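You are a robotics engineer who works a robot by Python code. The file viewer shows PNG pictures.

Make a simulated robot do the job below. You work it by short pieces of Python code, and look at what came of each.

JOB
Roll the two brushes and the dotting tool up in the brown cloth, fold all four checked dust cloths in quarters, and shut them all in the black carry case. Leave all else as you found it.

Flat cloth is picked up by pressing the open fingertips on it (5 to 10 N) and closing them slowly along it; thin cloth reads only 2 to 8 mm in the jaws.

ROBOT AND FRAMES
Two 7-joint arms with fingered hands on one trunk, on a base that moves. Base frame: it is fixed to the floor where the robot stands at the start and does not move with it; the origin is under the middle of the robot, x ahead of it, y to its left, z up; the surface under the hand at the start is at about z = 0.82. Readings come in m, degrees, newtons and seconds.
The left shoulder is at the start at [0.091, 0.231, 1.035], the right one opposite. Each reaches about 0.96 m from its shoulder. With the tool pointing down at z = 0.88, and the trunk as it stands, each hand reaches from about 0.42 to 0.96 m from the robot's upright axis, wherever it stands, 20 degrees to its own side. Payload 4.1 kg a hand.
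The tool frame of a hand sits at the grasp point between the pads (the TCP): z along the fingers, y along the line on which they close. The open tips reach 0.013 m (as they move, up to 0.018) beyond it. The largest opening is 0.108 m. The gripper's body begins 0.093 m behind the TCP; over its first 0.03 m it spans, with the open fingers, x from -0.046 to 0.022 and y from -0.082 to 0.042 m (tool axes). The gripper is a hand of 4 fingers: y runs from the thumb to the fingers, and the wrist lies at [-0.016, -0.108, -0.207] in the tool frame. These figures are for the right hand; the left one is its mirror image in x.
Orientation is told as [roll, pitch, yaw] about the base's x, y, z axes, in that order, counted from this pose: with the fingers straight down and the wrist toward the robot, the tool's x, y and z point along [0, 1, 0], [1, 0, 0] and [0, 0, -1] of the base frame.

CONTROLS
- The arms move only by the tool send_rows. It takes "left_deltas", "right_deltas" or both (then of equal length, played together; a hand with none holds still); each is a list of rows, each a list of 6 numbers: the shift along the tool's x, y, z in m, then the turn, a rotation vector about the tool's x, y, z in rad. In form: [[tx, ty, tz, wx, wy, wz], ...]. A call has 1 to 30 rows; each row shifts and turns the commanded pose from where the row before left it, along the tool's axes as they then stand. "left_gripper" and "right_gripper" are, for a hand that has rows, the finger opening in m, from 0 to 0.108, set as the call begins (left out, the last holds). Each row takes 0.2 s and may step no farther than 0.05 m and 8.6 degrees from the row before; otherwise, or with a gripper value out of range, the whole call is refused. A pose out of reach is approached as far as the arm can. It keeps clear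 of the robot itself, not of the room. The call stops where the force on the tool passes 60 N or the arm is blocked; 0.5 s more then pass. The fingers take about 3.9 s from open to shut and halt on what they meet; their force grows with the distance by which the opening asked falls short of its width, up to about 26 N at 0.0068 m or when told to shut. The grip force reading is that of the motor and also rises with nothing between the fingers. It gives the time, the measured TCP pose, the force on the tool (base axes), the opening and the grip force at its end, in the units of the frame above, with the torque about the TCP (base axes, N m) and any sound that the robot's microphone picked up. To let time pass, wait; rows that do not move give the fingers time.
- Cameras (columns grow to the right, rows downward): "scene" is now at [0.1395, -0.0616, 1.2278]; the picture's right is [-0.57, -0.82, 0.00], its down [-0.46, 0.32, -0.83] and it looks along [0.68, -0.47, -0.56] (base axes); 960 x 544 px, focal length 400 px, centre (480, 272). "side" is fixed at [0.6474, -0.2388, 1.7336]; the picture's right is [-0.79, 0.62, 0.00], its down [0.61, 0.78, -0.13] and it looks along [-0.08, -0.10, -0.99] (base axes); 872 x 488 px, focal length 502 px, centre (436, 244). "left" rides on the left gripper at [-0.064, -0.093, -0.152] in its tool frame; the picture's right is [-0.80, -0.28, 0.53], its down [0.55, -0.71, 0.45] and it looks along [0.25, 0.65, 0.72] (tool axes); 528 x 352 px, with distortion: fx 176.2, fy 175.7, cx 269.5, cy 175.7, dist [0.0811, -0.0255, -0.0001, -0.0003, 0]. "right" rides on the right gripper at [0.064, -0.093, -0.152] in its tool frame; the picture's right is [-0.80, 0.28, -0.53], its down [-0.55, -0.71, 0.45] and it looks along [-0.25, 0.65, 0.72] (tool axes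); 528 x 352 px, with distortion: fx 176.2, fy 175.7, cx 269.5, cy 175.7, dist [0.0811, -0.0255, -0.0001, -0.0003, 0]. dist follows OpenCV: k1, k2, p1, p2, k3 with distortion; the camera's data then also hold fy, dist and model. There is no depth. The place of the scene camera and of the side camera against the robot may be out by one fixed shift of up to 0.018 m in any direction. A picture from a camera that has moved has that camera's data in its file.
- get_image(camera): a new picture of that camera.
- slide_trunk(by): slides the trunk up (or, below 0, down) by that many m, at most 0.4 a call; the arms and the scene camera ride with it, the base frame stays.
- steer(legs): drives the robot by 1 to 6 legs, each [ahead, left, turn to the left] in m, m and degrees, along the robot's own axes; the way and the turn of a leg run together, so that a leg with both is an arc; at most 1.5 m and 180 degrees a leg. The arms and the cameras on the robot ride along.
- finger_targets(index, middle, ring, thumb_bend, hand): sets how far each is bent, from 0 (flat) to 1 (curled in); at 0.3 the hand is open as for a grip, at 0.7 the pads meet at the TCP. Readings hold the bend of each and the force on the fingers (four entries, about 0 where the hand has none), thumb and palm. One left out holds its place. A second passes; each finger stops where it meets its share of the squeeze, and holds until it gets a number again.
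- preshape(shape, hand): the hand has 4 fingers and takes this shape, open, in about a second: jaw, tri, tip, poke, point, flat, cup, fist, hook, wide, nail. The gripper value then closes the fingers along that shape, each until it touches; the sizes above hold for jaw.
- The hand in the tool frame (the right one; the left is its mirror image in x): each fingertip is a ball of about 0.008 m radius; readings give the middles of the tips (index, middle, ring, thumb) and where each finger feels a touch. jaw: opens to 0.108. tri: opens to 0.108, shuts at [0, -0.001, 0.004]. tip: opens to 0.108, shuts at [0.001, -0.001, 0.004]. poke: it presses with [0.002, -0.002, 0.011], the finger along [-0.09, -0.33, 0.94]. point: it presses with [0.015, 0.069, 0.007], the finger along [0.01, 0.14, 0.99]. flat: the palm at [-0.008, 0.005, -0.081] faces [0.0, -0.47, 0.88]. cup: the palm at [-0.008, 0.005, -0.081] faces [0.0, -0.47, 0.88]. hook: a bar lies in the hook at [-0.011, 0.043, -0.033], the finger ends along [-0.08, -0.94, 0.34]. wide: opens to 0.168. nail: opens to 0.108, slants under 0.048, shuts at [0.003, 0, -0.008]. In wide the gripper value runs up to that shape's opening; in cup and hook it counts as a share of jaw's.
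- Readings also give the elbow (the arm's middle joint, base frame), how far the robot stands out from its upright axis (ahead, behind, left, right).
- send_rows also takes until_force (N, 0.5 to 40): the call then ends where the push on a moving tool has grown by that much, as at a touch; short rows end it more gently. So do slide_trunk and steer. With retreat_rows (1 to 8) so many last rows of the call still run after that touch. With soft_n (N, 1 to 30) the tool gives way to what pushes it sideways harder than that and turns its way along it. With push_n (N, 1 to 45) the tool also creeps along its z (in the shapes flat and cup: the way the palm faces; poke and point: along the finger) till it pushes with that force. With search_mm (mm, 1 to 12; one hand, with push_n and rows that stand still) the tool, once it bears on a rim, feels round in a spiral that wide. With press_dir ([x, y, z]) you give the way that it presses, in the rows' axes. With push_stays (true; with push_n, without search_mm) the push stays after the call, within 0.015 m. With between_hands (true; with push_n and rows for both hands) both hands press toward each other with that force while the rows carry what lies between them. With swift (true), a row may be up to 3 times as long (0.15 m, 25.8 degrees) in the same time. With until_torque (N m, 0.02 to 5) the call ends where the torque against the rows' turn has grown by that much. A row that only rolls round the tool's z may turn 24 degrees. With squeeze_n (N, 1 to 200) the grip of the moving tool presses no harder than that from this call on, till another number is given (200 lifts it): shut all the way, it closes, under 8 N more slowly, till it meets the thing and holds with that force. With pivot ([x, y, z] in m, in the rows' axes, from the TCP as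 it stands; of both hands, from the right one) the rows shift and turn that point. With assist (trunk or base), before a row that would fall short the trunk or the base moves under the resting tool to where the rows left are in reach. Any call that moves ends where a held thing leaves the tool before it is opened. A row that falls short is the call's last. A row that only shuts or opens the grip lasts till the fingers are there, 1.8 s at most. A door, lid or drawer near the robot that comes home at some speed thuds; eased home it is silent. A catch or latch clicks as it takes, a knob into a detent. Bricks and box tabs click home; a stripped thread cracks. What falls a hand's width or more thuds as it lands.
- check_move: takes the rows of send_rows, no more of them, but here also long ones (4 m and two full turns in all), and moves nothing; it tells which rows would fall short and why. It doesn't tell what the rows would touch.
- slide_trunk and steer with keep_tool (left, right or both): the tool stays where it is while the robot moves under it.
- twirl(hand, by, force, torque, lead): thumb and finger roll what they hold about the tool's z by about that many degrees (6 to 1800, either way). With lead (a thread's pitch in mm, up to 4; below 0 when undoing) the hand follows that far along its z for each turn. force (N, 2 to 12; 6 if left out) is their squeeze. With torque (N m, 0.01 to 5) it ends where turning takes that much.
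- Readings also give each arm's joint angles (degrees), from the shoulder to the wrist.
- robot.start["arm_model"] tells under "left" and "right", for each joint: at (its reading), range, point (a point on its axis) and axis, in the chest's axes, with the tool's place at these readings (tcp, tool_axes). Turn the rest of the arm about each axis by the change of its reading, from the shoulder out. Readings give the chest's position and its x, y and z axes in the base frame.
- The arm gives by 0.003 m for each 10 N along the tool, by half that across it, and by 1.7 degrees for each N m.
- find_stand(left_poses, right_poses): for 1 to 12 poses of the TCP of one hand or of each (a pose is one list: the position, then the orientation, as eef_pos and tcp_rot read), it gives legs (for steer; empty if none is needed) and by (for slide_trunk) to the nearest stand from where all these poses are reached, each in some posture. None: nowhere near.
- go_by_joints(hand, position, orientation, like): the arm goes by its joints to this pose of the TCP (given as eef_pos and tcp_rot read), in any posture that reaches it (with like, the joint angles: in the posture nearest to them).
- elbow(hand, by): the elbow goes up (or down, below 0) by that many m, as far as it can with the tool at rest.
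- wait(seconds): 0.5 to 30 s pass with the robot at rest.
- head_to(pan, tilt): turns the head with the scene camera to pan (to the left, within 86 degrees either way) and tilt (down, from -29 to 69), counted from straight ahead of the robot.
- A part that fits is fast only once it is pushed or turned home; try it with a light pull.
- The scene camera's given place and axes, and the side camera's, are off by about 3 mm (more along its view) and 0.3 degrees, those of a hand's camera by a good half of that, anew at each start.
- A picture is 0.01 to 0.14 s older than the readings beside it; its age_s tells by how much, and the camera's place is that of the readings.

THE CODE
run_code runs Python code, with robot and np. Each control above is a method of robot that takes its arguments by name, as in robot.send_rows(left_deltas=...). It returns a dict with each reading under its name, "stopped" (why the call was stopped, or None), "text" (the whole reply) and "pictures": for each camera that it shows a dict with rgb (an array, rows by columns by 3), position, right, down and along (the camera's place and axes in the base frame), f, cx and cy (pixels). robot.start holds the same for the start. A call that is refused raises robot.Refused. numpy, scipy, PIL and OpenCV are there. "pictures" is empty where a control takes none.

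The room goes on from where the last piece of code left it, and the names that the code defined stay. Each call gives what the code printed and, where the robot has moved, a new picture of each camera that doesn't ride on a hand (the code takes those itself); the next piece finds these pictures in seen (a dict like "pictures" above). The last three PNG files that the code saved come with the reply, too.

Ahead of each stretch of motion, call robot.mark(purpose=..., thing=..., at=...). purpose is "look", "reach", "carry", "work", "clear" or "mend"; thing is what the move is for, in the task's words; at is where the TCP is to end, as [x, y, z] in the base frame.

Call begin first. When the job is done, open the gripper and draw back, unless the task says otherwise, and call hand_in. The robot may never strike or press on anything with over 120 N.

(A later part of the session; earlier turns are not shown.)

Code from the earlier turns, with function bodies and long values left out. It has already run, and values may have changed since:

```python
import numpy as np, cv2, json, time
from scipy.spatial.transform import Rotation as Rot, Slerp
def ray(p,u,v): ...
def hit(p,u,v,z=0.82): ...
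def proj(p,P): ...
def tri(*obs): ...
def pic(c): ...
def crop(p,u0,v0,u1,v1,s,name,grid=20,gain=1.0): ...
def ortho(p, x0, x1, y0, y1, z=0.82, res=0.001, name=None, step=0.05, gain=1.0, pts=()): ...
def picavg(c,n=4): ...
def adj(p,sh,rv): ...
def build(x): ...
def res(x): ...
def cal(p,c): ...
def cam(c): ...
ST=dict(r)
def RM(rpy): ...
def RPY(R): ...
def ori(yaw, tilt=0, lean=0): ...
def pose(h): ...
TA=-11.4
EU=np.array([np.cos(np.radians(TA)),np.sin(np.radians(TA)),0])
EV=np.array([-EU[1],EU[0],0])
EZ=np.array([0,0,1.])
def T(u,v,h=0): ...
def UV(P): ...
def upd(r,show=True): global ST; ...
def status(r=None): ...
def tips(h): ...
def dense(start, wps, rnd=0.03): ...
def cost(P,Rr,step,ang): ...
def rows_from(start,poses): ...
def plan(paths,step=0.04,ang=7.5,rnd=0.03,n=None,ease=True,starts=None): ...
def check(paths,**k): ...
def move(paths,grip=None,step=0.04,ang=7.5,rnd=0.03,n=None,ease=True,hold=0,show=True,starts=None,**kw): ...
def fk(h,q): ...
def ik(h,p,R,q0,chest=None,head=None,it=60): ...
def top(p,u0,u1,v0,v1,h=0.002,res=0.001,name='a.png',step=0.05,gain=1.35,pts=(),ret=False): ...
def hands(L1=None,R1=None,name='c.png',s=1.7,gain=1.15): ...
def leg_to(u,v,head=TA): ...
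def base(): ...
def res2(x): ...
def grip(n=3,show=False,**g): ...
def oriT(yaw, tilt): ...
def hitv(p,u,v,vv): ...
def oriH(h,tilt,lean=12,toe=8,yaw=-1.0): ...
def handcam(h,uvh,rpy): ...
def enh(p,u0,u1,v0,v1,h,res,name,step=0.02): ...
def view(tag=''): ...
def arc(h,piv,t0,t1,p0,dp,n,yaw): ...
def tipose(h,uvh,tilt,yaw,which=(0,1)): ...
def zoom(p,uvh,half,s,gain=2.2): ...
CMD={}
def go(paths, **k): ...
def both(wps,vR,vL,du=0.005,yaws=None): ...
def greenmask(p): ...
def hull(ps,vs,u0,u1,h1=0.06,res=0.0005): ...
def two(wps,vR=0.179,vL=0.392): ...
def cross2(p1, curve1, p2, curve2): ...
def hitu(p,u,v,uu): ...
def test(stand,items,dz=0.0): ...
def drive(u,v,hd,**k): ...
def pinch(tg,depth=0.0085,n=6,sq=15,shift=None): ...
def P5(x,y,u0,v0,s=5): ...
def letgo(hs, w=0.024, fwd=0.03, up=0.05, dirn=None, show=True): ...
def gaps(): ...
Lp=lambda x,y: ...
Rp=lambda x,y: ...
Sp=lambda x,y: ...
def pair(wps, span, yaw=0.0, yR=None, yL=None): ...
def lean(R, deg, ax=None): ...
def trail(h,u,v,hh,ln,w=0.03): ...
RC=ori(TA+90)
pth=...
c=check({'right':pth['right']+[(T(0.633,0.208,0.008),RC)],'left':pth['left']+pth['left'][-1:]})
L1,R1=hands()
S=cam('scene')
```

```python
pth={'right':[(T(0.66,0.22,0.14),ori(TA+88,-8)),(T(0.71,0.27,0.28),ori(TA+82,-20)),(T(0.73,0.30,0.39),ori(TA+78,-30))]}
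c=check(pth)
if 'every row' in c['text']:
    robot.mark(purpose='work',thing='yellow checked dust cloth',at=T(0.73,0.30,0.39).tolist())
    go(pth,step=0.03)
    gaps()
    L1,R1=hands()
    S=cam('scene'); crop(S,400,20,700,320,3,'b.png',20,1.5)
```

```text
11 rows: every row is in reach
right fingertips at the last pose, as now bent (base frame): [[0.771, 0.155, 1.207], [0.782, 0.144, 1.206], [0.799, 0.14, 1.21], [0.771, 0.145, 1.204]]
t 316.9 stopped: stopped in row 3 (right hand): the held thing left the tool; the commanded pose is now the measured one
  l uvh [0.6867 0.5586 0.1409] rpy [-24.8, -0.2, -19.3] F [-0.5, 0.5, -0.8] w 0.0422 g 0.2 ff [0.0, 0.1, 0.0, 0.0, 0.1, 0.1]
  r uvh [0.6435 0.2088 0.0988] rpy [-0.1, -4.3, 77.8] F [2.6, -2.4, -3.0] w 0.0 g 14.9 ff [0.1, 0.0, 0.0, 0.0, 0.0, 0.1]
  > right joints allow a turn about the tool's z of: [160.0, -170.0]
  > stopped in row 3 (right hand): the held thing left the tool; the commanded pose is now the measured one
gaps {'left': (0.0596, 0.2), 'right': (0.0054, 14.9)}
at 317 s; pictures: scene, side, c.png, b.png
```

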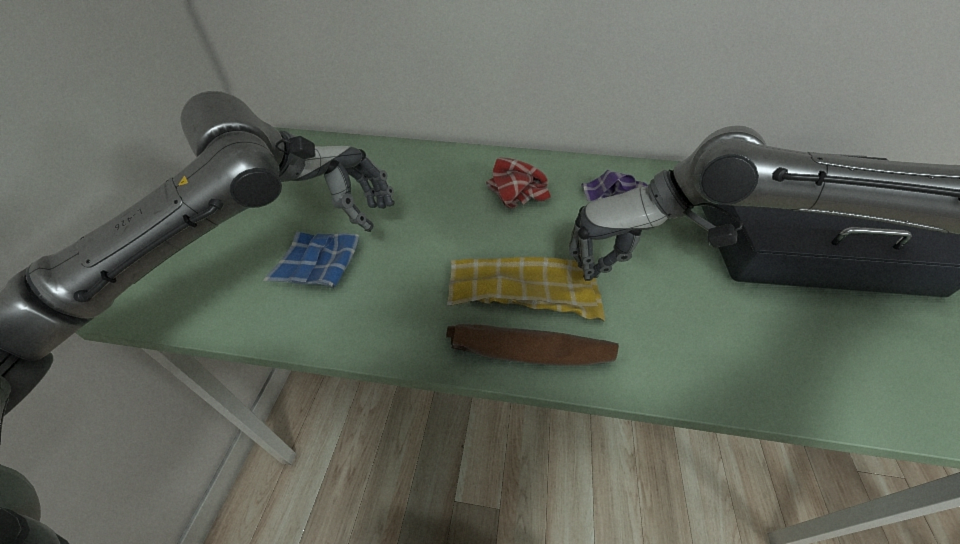

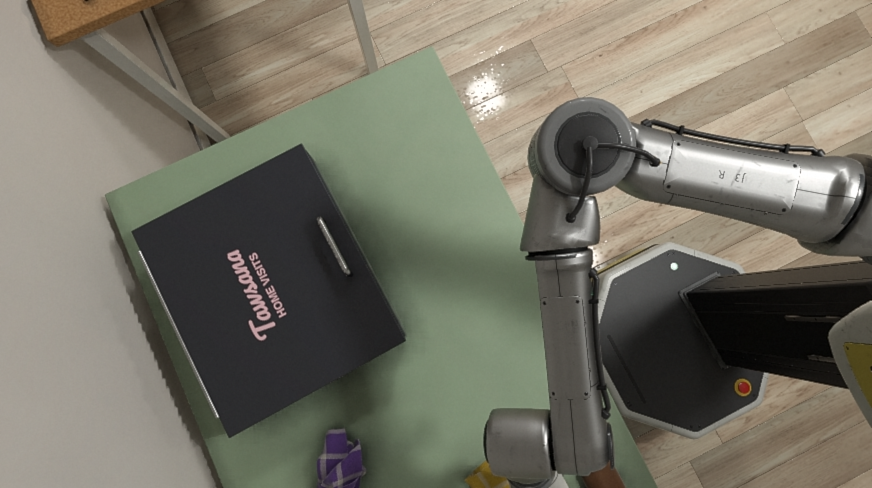

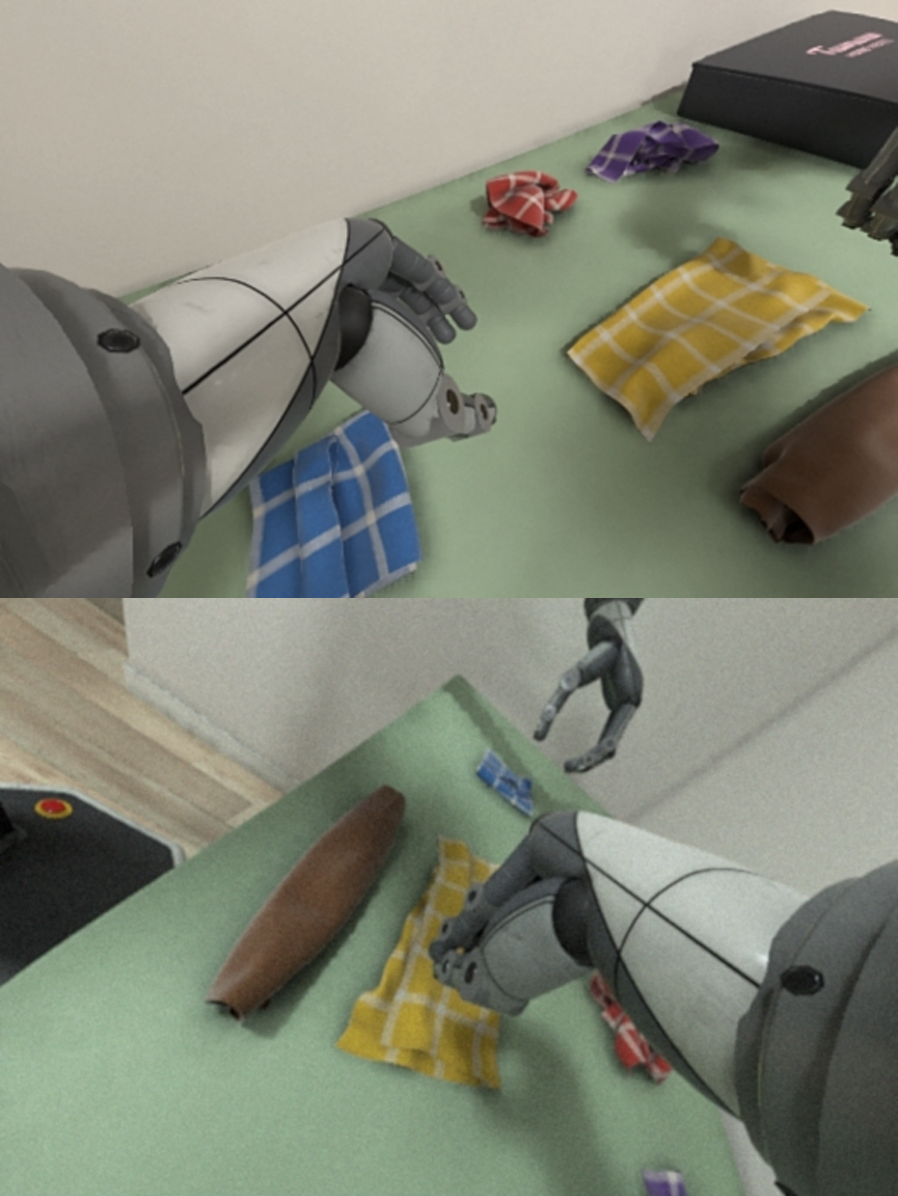

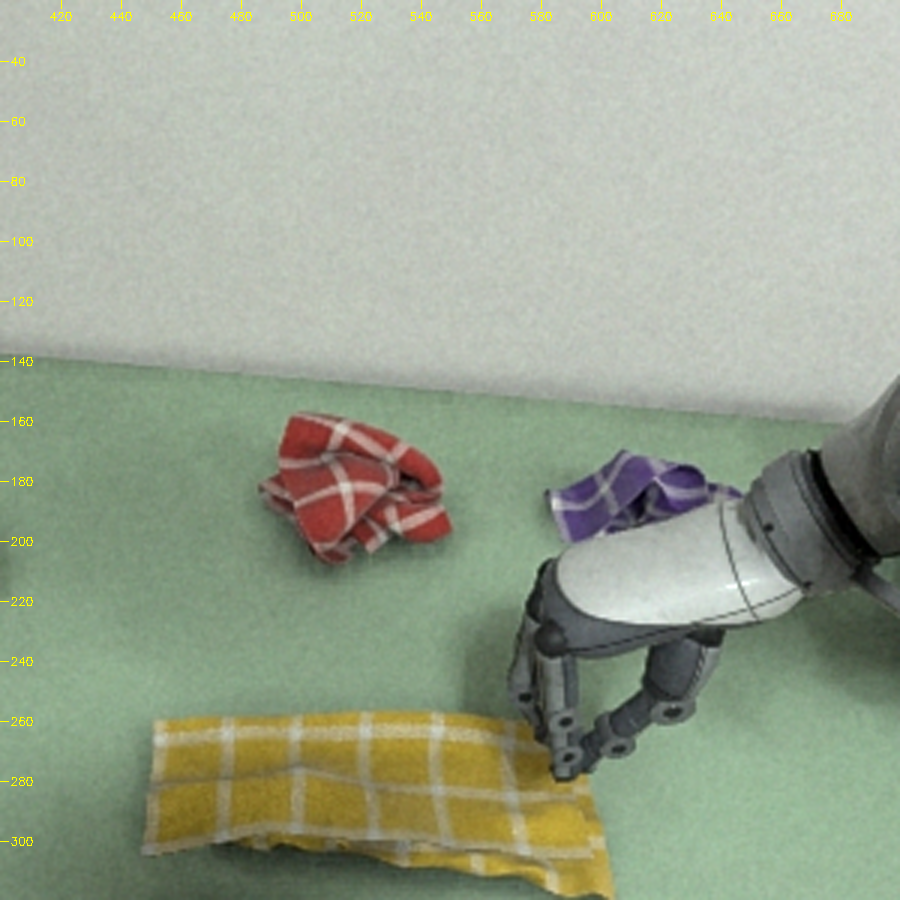

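```python
top(R1,0.56,0.80,0.12,0.50,0.003,0.0004,'a.png',0.02,gain=1.2)
top(S,0.56,0.80,0.12,0.50,0.003,0.0004,'b.png',0.02,gain=1.6)
crop(L1,320,130,528,270,5,'c.png',20,1.4)
print(ST['right_fingertips'],ST['right_bend'],ST['right_grip_force'])
```

```text
[[0.0085, -0.0004, 0.0041], [-0.0096, -0.0029, 0.0016], [-0.0278, 0.0018, -0.0002], [0.0007, -0.007, 0.0019]] [0.71, 0.73, 0.71, 0.68] 14.9
at 317 s; pictures: a.png, b.png, c.png
```

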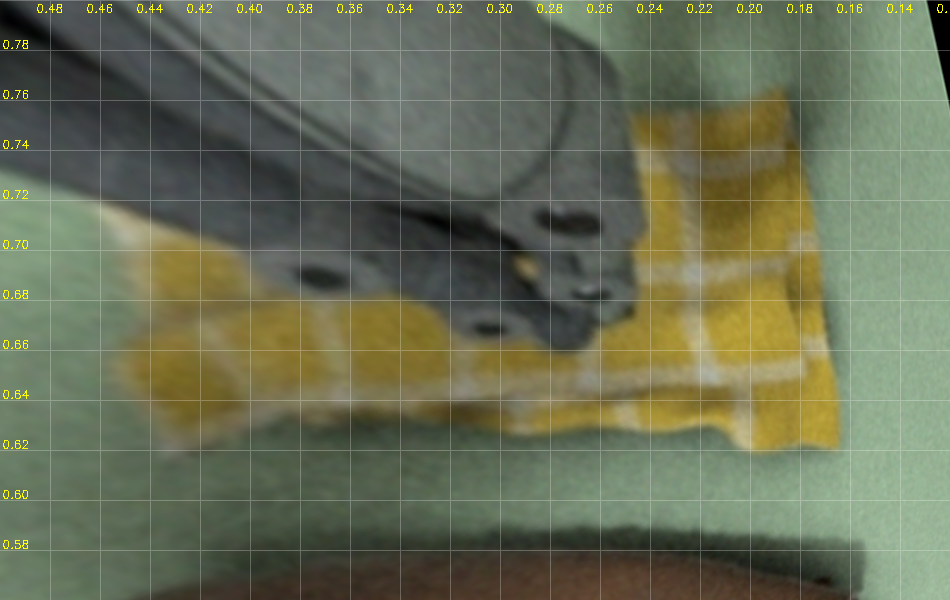

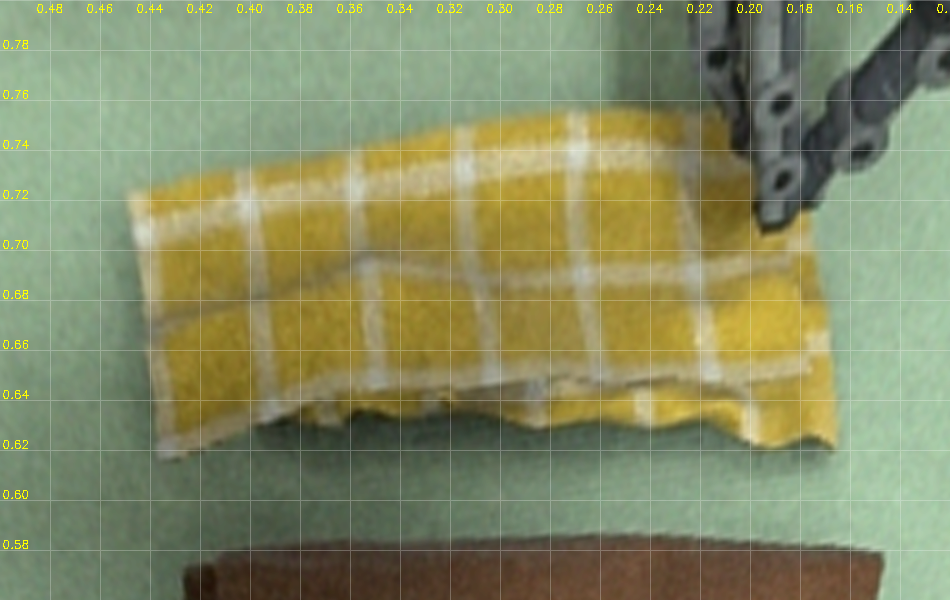

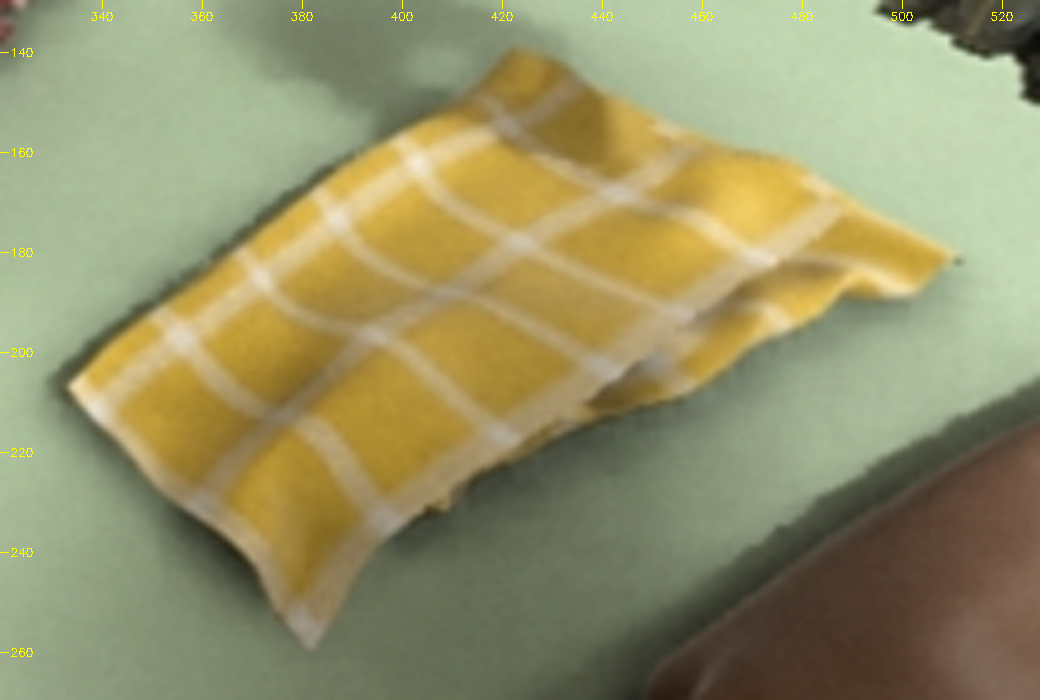

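```python
RA=ori(TA+4)
pth={'left':[(T(0.655,0.46,0.085),ori(TA+2,0,-6)),(T(0.648,0.429,0.045),RA)],'right':[(T(0.66,0.16,0.13),ori(TA+50,0,12)),(T(0.68,0.12,0.15),ori(TA+12,0,30))]}
c=check({'left':pth['left']+[(T(0.648,0.429,0.008),RA)],'right':pth['right']+pth['right'][-1:]})
if 'every row' in c['text']:
    robot.mark(purpose='mend',thing='yellow checked dust cloth',at=T(0.648,0.429,0.008).tolist())
    go(pth,grip={'left':0.04,'right':0.045},step=0.03)
    print(tips('left').round(4))
    L1,R1=hands()
    top(L1,0.56,0.76,0.30,0.50,0.003,0.00025,'a.png',0.01,gain=1.7)
```

```text
13 rows: every row is in reach
left fingertips at the last pose, as now bent (base frame): [[0.748, 0.28, 0.825], [0.751, 0.298, 0.825], [0.754, 0.316, 0.829], [0.691, 0.299, 0.825]]
right fingertips at the last pose, as now bent (base frame): [[0.691, -0.007, 0.971], [0.687, -0.025, 0.964], [0.692, -0.041, 0.957], [0.683, -0.015, 0.969]]
t 320.6 stopped: None
  l uvh [0.6455 0.4276 0.0458] rpy [0.0, -0.1, -7.5] F [-2.6, -1.3, -0.3] w 0.0403 g 0.0 ff [0.0, 0.0, 0.0, 0.1, 0.0, 0.1]
  r uvh [0.6797 0.1197 0.1495] rpy [30.0, 0.2, 0.8] F [-1.4, 0.7, -2.1] w 0.0437 g 0.1 ff [0.1, 0.0, 0.1, 0.0, 0.1, 0.0]
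  > left joints allow a turn about the tool's z of: [260.0, -20.0]
  > right joints allow a turn about the tool's z of: [170.0, -10.0]
[[0.674  0.4215 0.0421]
 [0.6735 0.4396 0.0421]
 [0.6725 0.4575 0.0466]
 [0.6159 0.428  0.0422]]
at 321 s; pictures: scene, side, c.png, a.png
```

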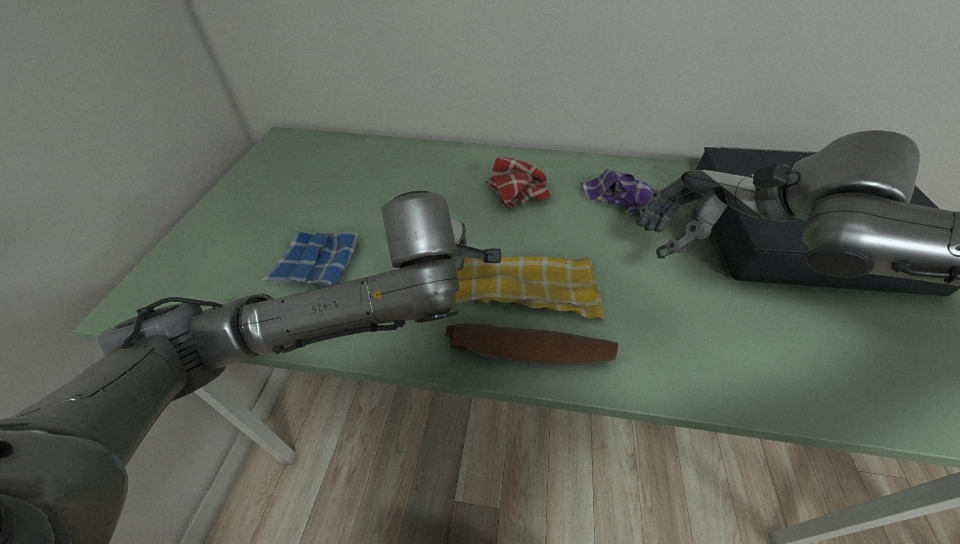

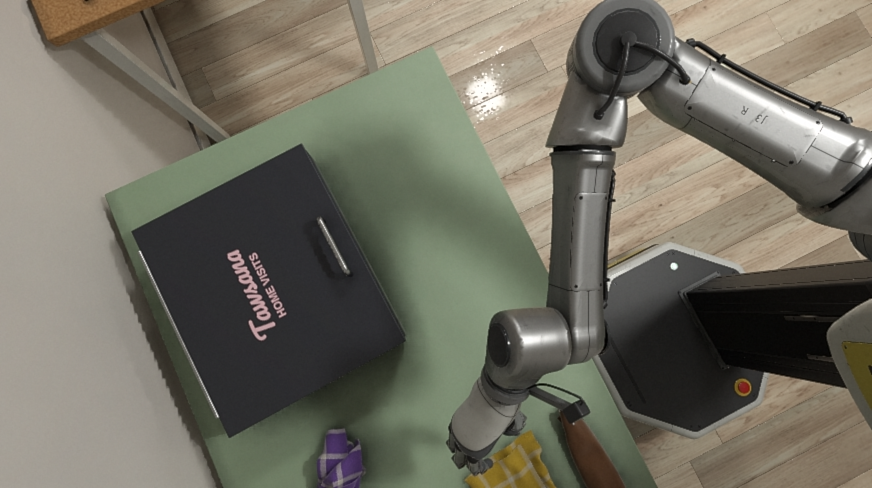

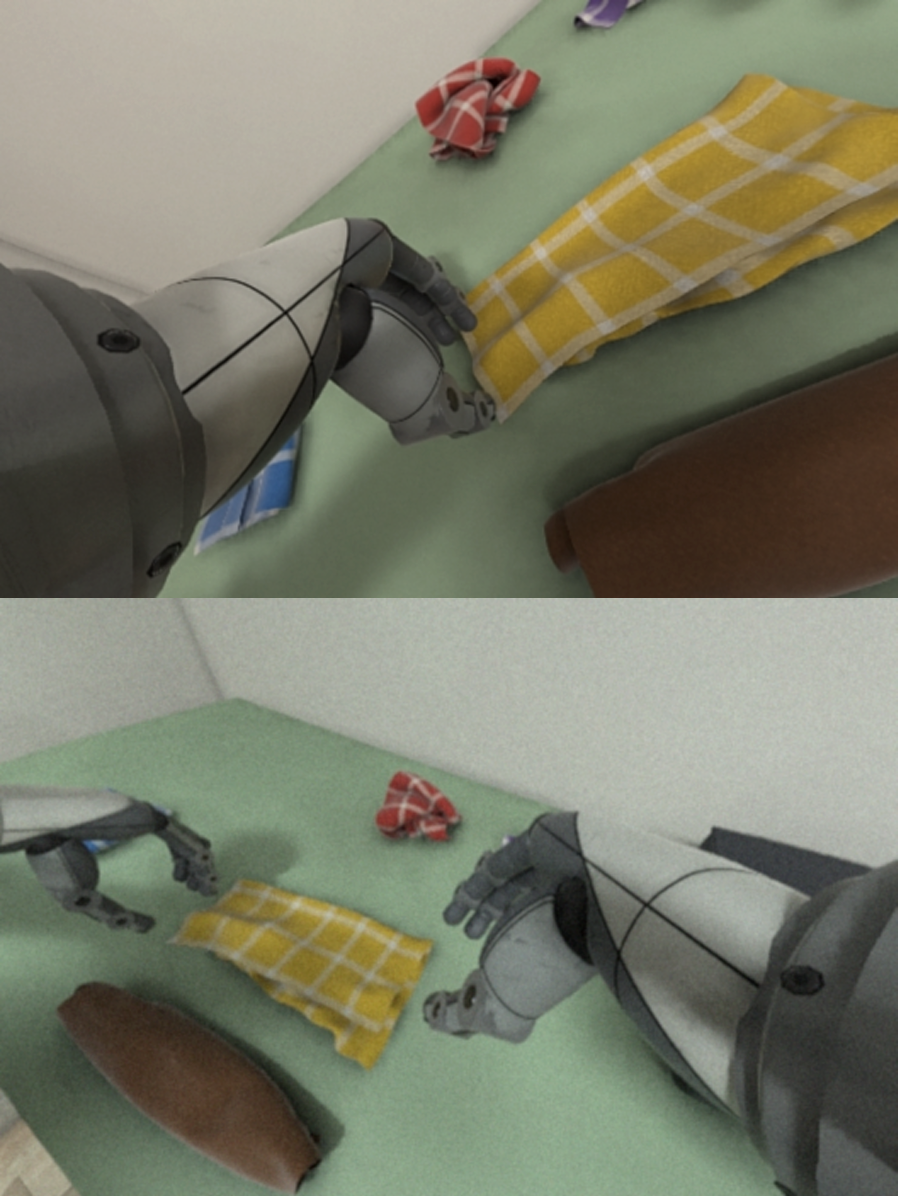

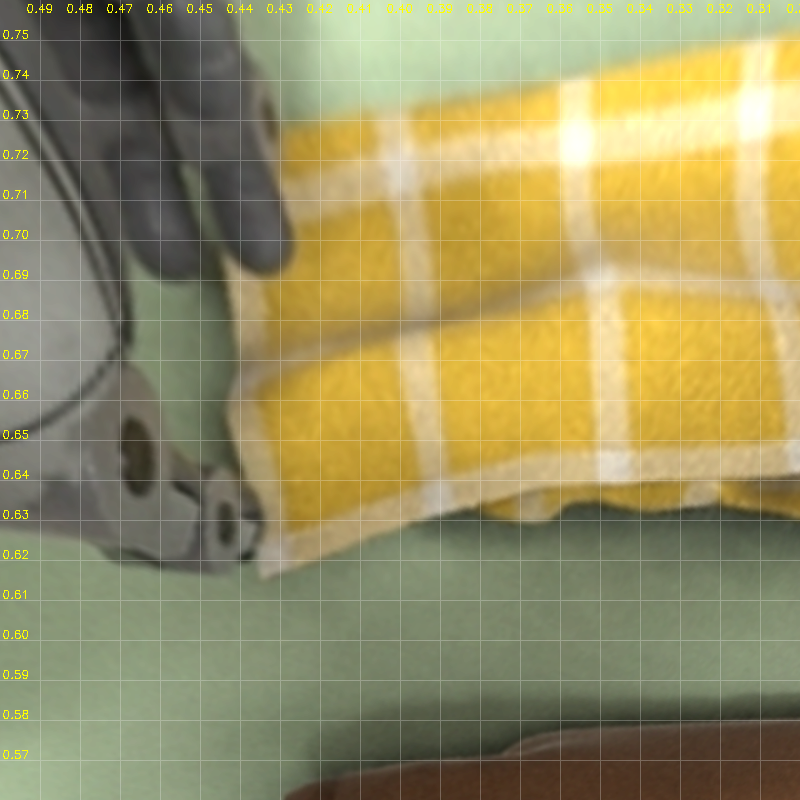

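```python
r=pinch({'left':(0.653,0.4245,RA)},n=7,depth=0.008)
go({'left':[(T(0.665,0.42,0.075),RA)]},step=0.016)
gaps()
L1,R1=hands()
```

```text
t 322.6 stopped: None
  l uvh [0.6514 0.4229 0.0134] rpy [-0.1, -0.5, -7.5] F [-0.2, 0.3, 9.6] w 0.0406 g 0.1 ff [0.1, 0.0, 0.1, 0.1, 0.0, 0.0]
  r uvh [0.679  0.1195 0.1498] rpy [30.0, 0.1, 0.8] F [0.2, 0.9, -1.9] w 0.0437 g 0.1 ff [0.0, 0.1, 0.0, 0.0, 0.0, 0.0]
  > left joints allow a turn about the tool's z of: [260.0, -30.0]
t 326.5 stopped: None
  l uvh [0.6515 0.4227 0.0147] rpy [0.0, -0.5, -7.6] F [-0.4, 0.6, 11.4] w 0.0 g 15.1 ff [0.1, 0.0, 0.0, 0.1, 0.1, 0.0]
  r uvh [0.6791 0.1195 0.1497] rpy [30.0, 0.1, 0.8] F [0.2, 1.4, -0.8] w 0.0437 g 0.0 ff [0.0, 0.0, 0.0, 0.0, 0.0, 0.1]
  > left joints allow a turn about the tool's z of: [260.0, -30.0]
  gap left 0.0144
t 328.2 stopped: None
  l uvh [0.663  0.4182 0.0759] rpy [0.0, -0.1, -7.5] F [-1.5, -0.8, -1.0] w 0.0 g 15.2 ff [0.1, 0.0, 0.1, 0.1, 0.0, 0.1]
  r uvh [0.6797 0.1196 0.1495] rpy [30.0, 0.2, 0.8] F [1.6, 0.7, -1.9] w 0.0437 g 0.1 ff [0.1, 0.0, 0.0, 0.1, 0.1, 0.0]
  > left joints allow a turn about the tool's z of: [260.0, -20.0]
gaps {'left': (0.015, 15.2), 'right': (0.0605, 0.1)}
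at 328 s; pictures: scene, side, c.png
```

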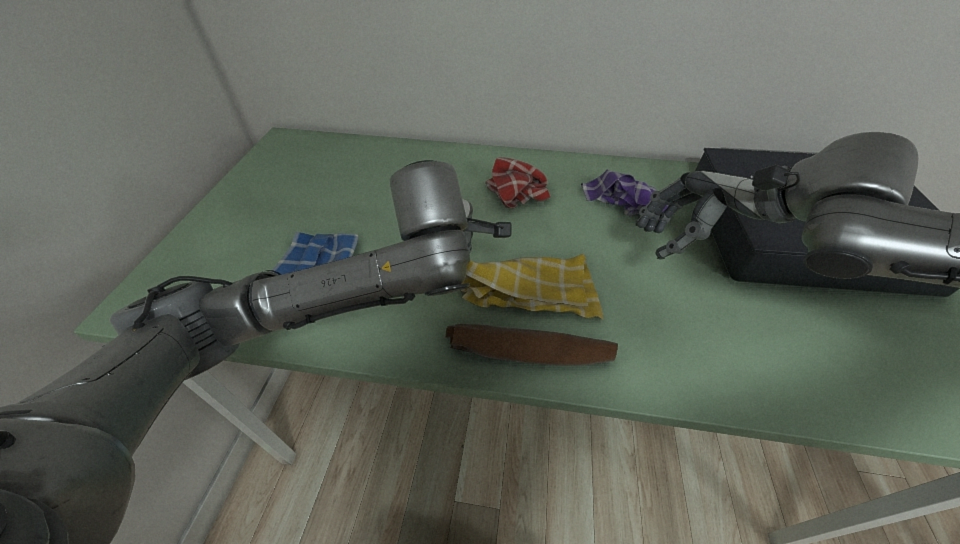

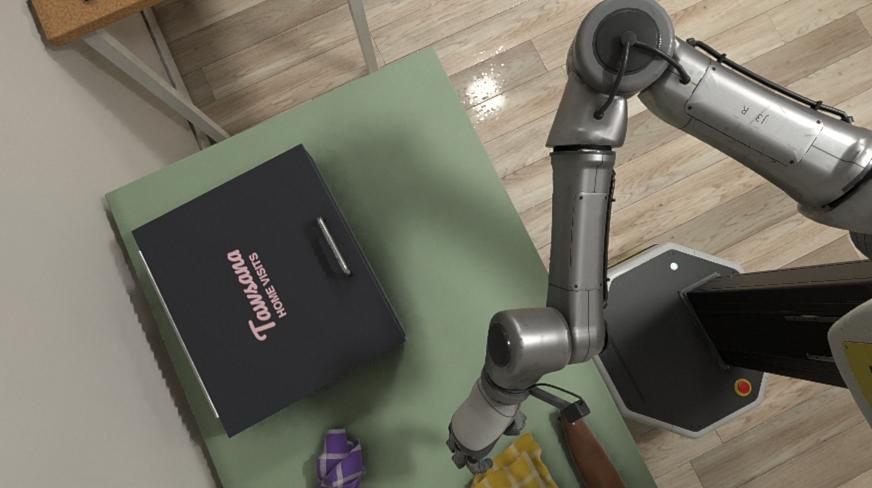

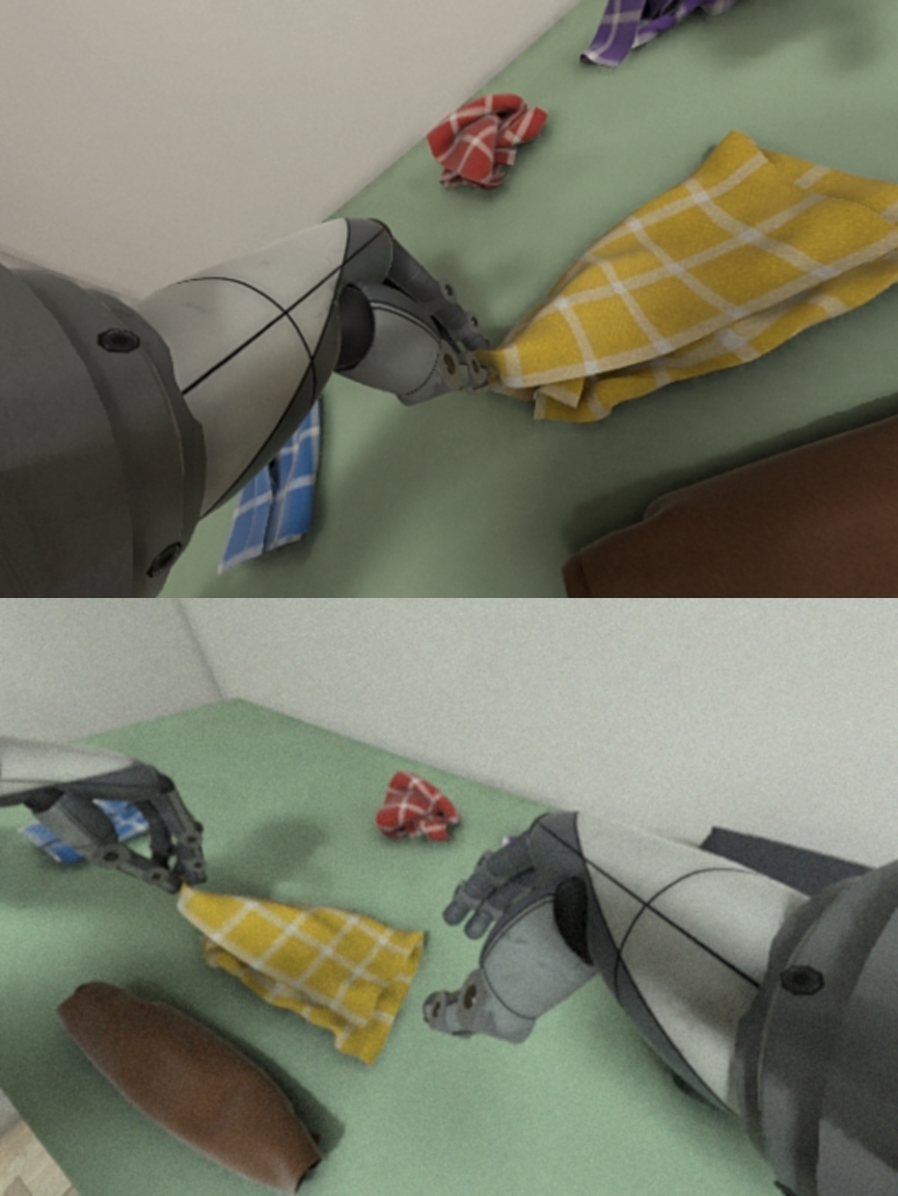

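```python
pth={'left':[(T(0.70,0.39,0.18),ori(TA+2,-4,-14)),(T(0.73,0.365,0.30),ori(TA,-10,-30)),(T(0.73,0.36,0.39),ori(TA,-12,-40))]}
c=check(pth)
if 'every row' in c['text']:
    robot.mark(purpose='work',thing='yellow checked dust cloth',at=T(0.73,0.36,0.39).tolist())
    go(pth,step=0.028)
    gaps()
    L1,R1=hands()
    S=cam('scene'); crop(S,370,20,670,320,3,'b.png',20,1.5)
```

```text
10 rows: every row is in reach
left fingertips at the last pose, as now bent (base frame): [[0.789, 0.196, 1.214], [0.794, 0.21, 1.201], [0.793, 0.228, 1.193], [0.777, 0.206, 1.206]]
t 331.3 stopped: None
  l uvh [0.7265 0.3569 0.3911] rpy [-39.7, -12.4, -11.3] F [1.1, 1.9, -0.7] w 0.0 g 15.2 ff [0.0, 0.0, 0.0, 0.0, 0.0, 0.0]
  r uvh [0.6797 0.1196 0.1493] rpy [30.0, 0.2, 0.8] F [0.5, 1.9, -0.9] w 0.0437 g 0.1 ff [0.1, 0.0, 0.0, 0.0, 0.1, 0.0]
  > left joints allow a turn about the tool's z of: [230.0, -100.0]
gaps {'left': (0.015, 15.2), 'right': (0.0605, 0.1)}
at 333 s; pictures: scene, side, c.png, b.png
```

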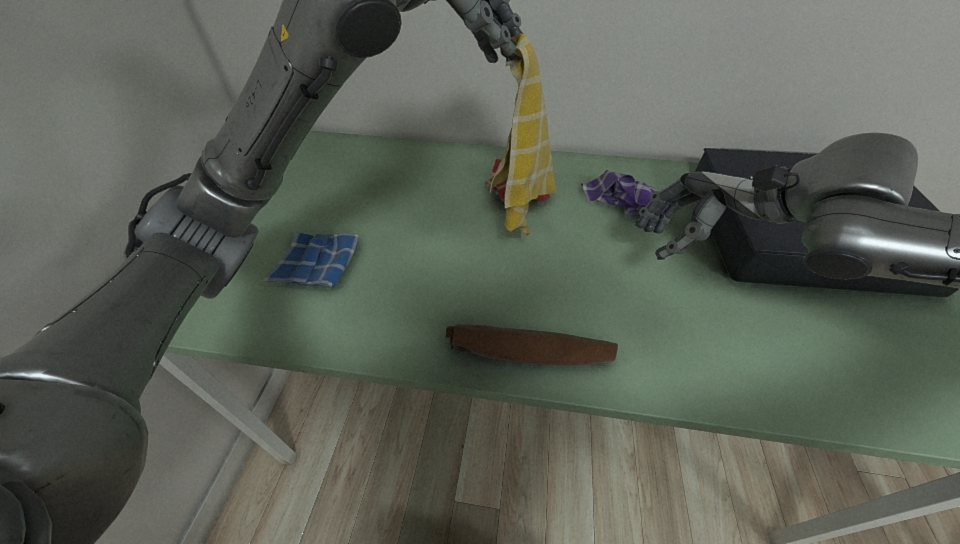

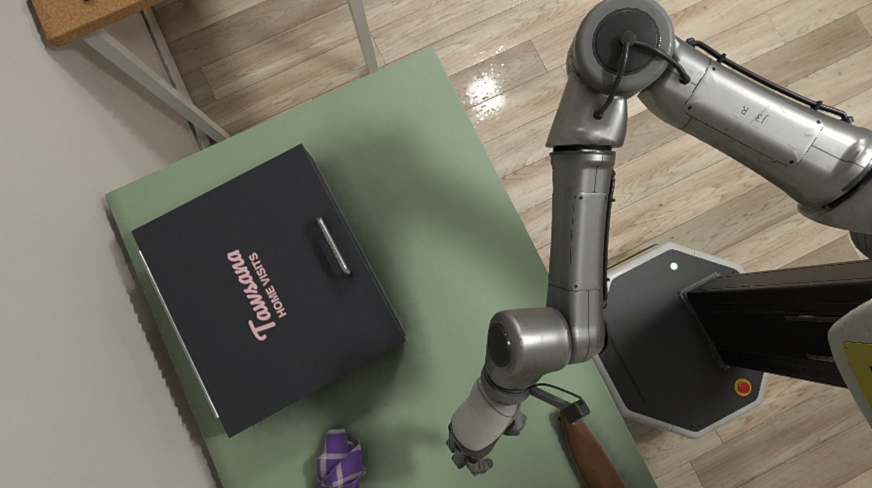

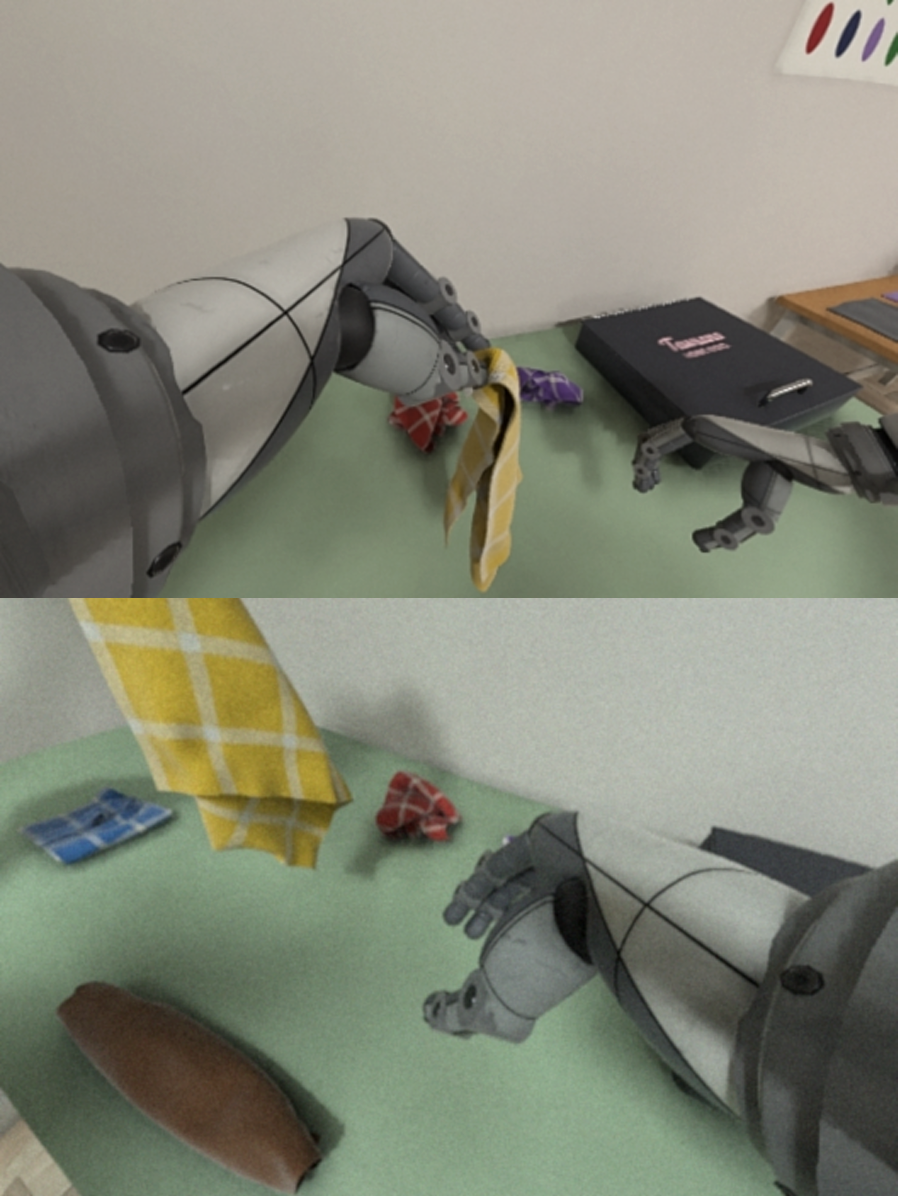

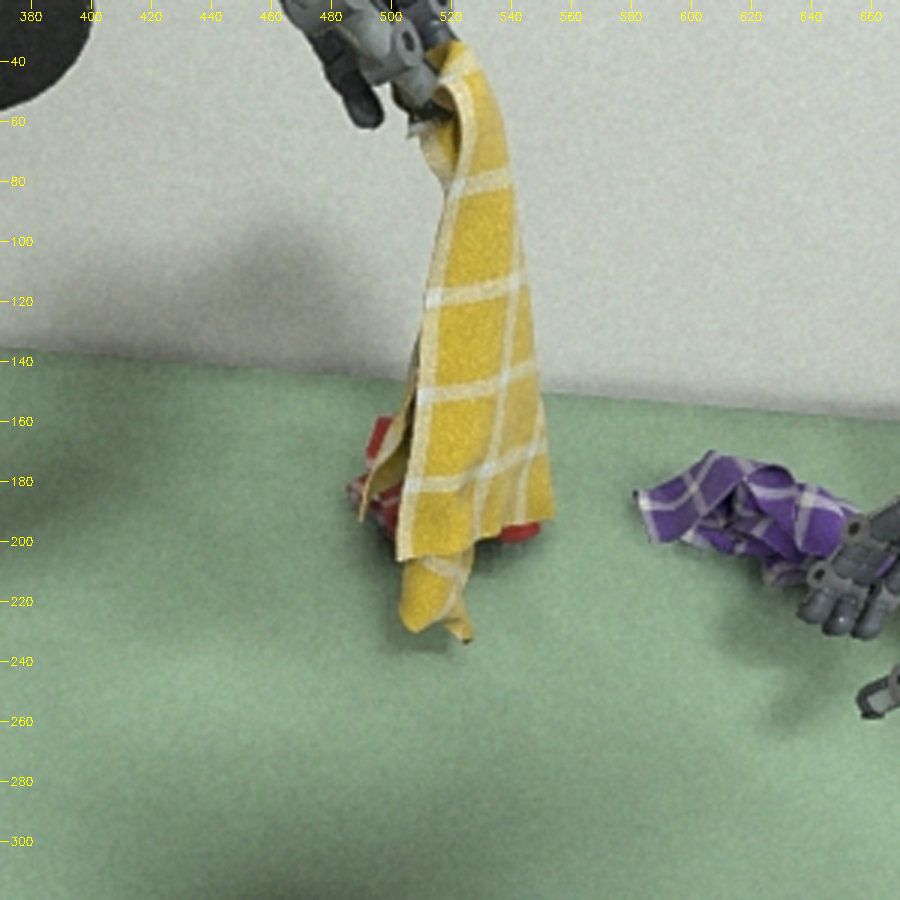

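```python
crop(R1,30,0,230,170,5,'a.png',20,1.2)
crop(L1,240,190,340,352,5,'c.png',20,1.2)
crop(S,470,120,580,250,7,'b.png',10,1.5)
```

```text
at 333 s; pictures: a.png, c.png, b.png
```

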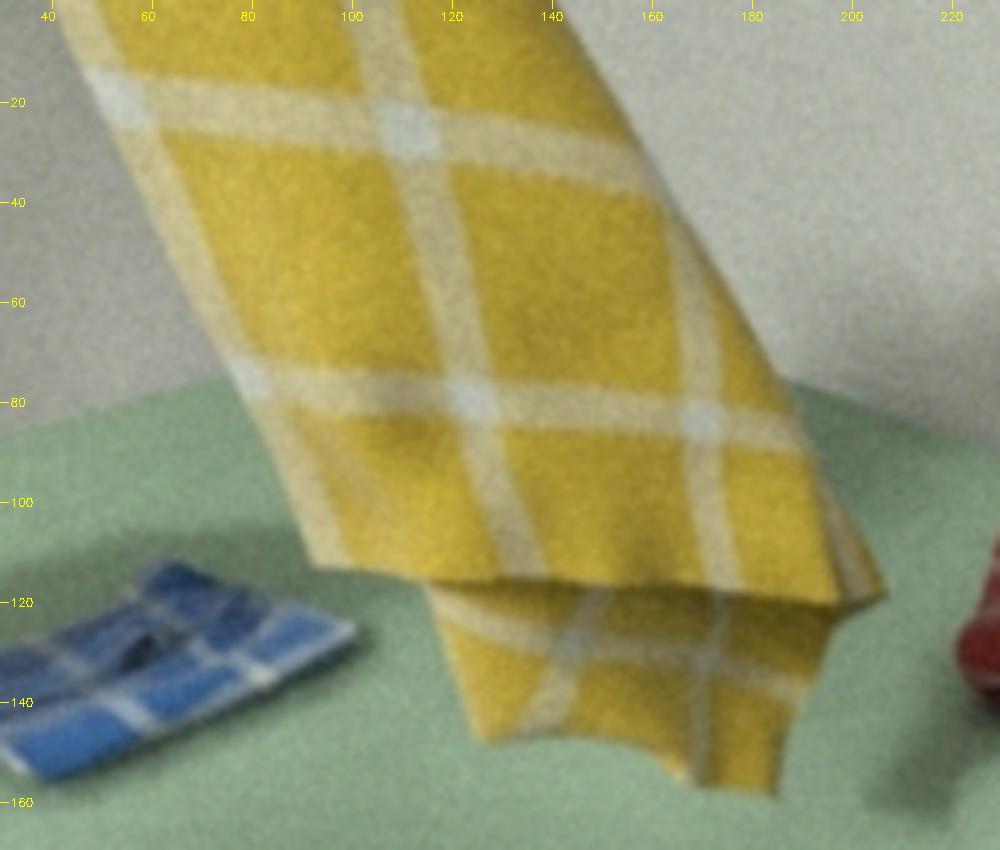

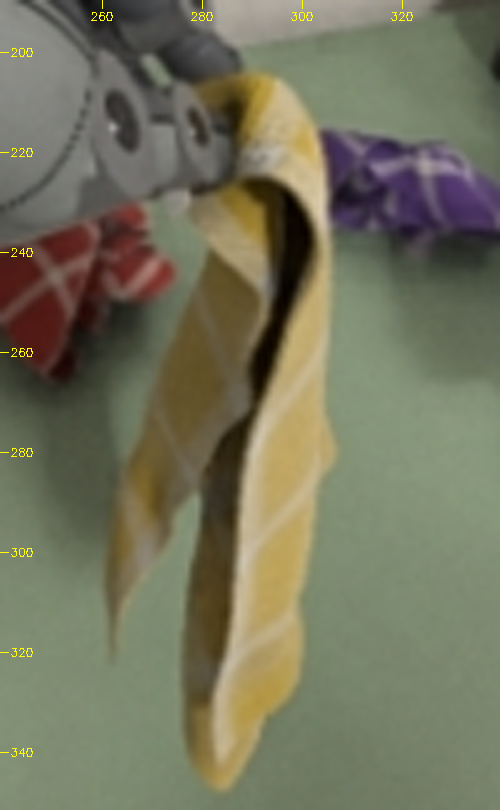

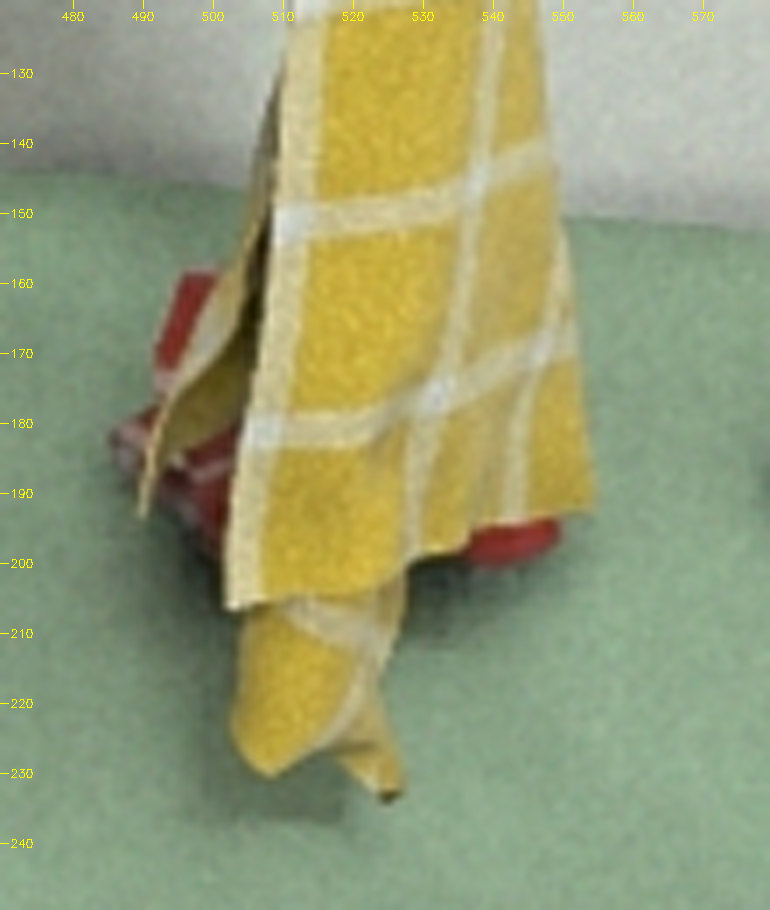

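```python
Rp=lambda x,y:(R1,*P5(x,y,30,0)); Lp=lambda x,y:(L1,*P5(x,y,240,190)); Sp=lambda x,y:(S,*P5(x,y,470,120,7))
pts={'B':(Rp(313,567),Sp(227,610)),
'r0c5':(Rp(252,380),Sp(263,431),Lp(233,665)),
'r0c4':(Rp(118,100),Sp(295,222),Lp(247,545)),
'r1c5':(Rp(474,405),Sp(435,396)),
'r1c4':(Rp(408,128),Sp(476,186)),
'r1c6':(Rp(525,577),Sp(412,560)),
'r2c5':(Rp(702,420),Sp(541,352)),
'r2c6':(Rp(726,590),Sp(515,522)),
'fold':(Rp(838,602),Sp(596,512)),
'C':(Rp(779,797),Sp(388,803)),
'mid':(Rp(485,743),Sp(268,776),Lp(222,793)),
'D':(Sp(141,520),Lp(113,660)),
}
for k,p in pts.items():
    X,e=tri(*p); print(k,UV(X).round(4),np.round(np.array(e)*1000,1))
```

```text
B [0.6739 0.3517 0.1851] [0.2 0.2]
r0c5 [0.6826 0.3455 0.2246] [1.1 1.6 1.6]
r0c4 [0.6896 0.3425 0.2694] [0.4 1.3 1.5]
r1c5 [0.7057 0.313  0.2209] [0.1 0.1]
r1c4 [0.7164 0.3095 0.2649] [1.3 1.3]
r1c6 [0.6974 0.314  0.1845] [0.1 0.1]
r2c5 [0.7405 0.2909 0.2119] [1.5 1.5]
r2c6 [0.7307 0.2917 0.1723] [0.8 0.8]
fold [0.7489 0.2728 0.165 ] [2.2 2.2]
C [0.7341 0.3133 0.0805] [1.8 1.8]
mid [0.6777 0.3411 0.1345] [0.5 0.8 0.8]
D [0.7034 0.3724 0.1845] [1.4 1.4]
at 333 s; pictures: none, as the robot has not moved
```

```python
def Rz_(d): return Rot.from_euler('z',d,degrees=True).as_matrix()
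def frame(az,el,roll=0):
    # tool z at table azimuth az, el degrees above the horizon; tool +x up (right hand), rolled about z
    z=np.cos(np.radians(el))*(np.cos(np.radians(az))*EU+np.sin(np.radians(az))*EV)+np.sin(np.radians(el))*EZ
    x=EZ-z*(z@EZ); x/=np.linalg.norm(x); R=np.c_[x,np.cross(z,x),z]
    return R@Rz_(roll)
RLh=CMD['left'][1]
b=base()
for d in (50,70,90,110):
    print(d); test(b,[('left',(0.76,0.36,0.39),Rz_(d)@RLh),('left',(0.76,0.45,0.39),Rz_(d)@RLh)])
for az in (20,40,60,80):
    print('az',az); test(b,[('right',(0.73,0.33,0.20),frame(az,0)),('right',(0.73,0.33,0.20),frame(az,-20))])
for d in (70,90,110):
    c=check({'left':[(T(0.77,0.40,0.39),Rz_(d/2)@RLh),(T(0.78,0.42,0.39),Rz_(d)@RLh)]})
```

```text
50
   l (0.76, 0.36, 0.39) [93, 47, -73, 120, 41, -103, 146] err 0.000 margin 11 elbow [0.51 0.68 0.46]
   l (0.76, 0.45, 0.39) [85, 58, -66, 125, 39, -99, 138] err 0.000 margin 15 elbow [0.47 0.76 0.44]
70
   l (0.76, 0.36, 0.39) [64, -18, -7, 91, -55, -109, 77] err 0.000 margin 4 elbow [0.45 0.36 0.21]
   l (0.76, 0.45, 0.39) [105, 53, -88, 121, 54, -108, 163] err 0.000 margin 7 elbow [0.48 0.7  0.53]
90
   l (0.76, 0.36, 0.39) [70, -23, 0, 75, -71, -112, 90] err 0.000 margin 0 elbow [0.45 0.32 0.24]
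   l (0.76, 0.45, 0.39) [66, -19, 5, 86, -72, -107, 80] err 0.000 margin 4 elbow [0.46 0.36 0.22]
110
   l (0.76, 0.36, 0.39) [80, -23, 17, 56, -86, -115, 107] err 0.045 margin 0 elbow [0.46 0.32 0.3 ]
   l (0.76, 0.45, 0.39) [74, -22, 17, 69, -88, -111, 96] err 0.000 margin 0 elbow [0.46 0.33 0.26]
az 20
   r (0.73, 0.33, 0.2) [22, -8, -40, 93, -72, -69, 155] err 0.000 margin 15 elbow [0.3  0.15 0.02]
   r (0.73, 0.33, 0.2) [28, -11, -39, 99, -55, -86, 131] err 0.000 margin 12 elbow [0.33 0.17 0.05]
az 40
   r (0.73, 0.33, 0.2) [14, -7, -32, 103, -54, -44, 137] err 0.000 margin 15 elbow [0.26 0.13 0.01]
   r (0.73, 0.33, 0.2) [25, -2, -37, 110, -36, -74, 118] err 0.000 margin 20 elbow [0.33 0.11 0.03]
az 60
   r (0.73, 0.33, 0.2) [15, 0, -28, 111, -16, -36, 111] err 0.000 margin 22 elbow [0.27 0.09 0.01]
   r (0.73, 0.33, 0.2) [25, 7, -33, 117, -9, -64, 105] err 0.000 margin 27 elbow [0.34 0.05 0.03]
az 80
   r (0.73, 0.33, 0.2) [22, 14, -28, 112, 24, -32, 93] err 0.000 margin 31 elbow [ 0.32 -0.    0.03]
   r (0.73, 0.33, 0.2) [30, 20, -31, 117, 22, -53, 94] err 0.000 margin 27 elbow [ 0.37 -0.03  0.07]
11 rows: every row is in reach
left fingertips at the last pose, as now bent (base frame): [[0.859, 0.257, 1.214], [0.848, 0.267, 1.201], [0.831, 0.272, 1.193], [0.846, 0.249, 1.206]]
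13 rows: every row is in reach
left fingertips at the last pose, as now bent (base frame): [[0.859, 0.261, 1.214], [0.845, 0.266, 1.201], [0.827, 0.266, 1.193], [0.849, 0.249, 1.206]]
16 rows: left hand would fall short: row 14, 15 (row 14: the arm would meet the robot's body; short by 0.002 m and 5.0 degrees; another posture of the arm reaches the last pose; with assist the robot looks for a place from which the rows are in reach)
left fingertips at the last pose, as now bent (base frame): [[0.857, 0.265, 1.214], [0.842, 0.265, 1.2], [0.825, 0.258, 1.192], [0.852, 0.25, 1.206]]
at 334 s; pictures: scene, side
```

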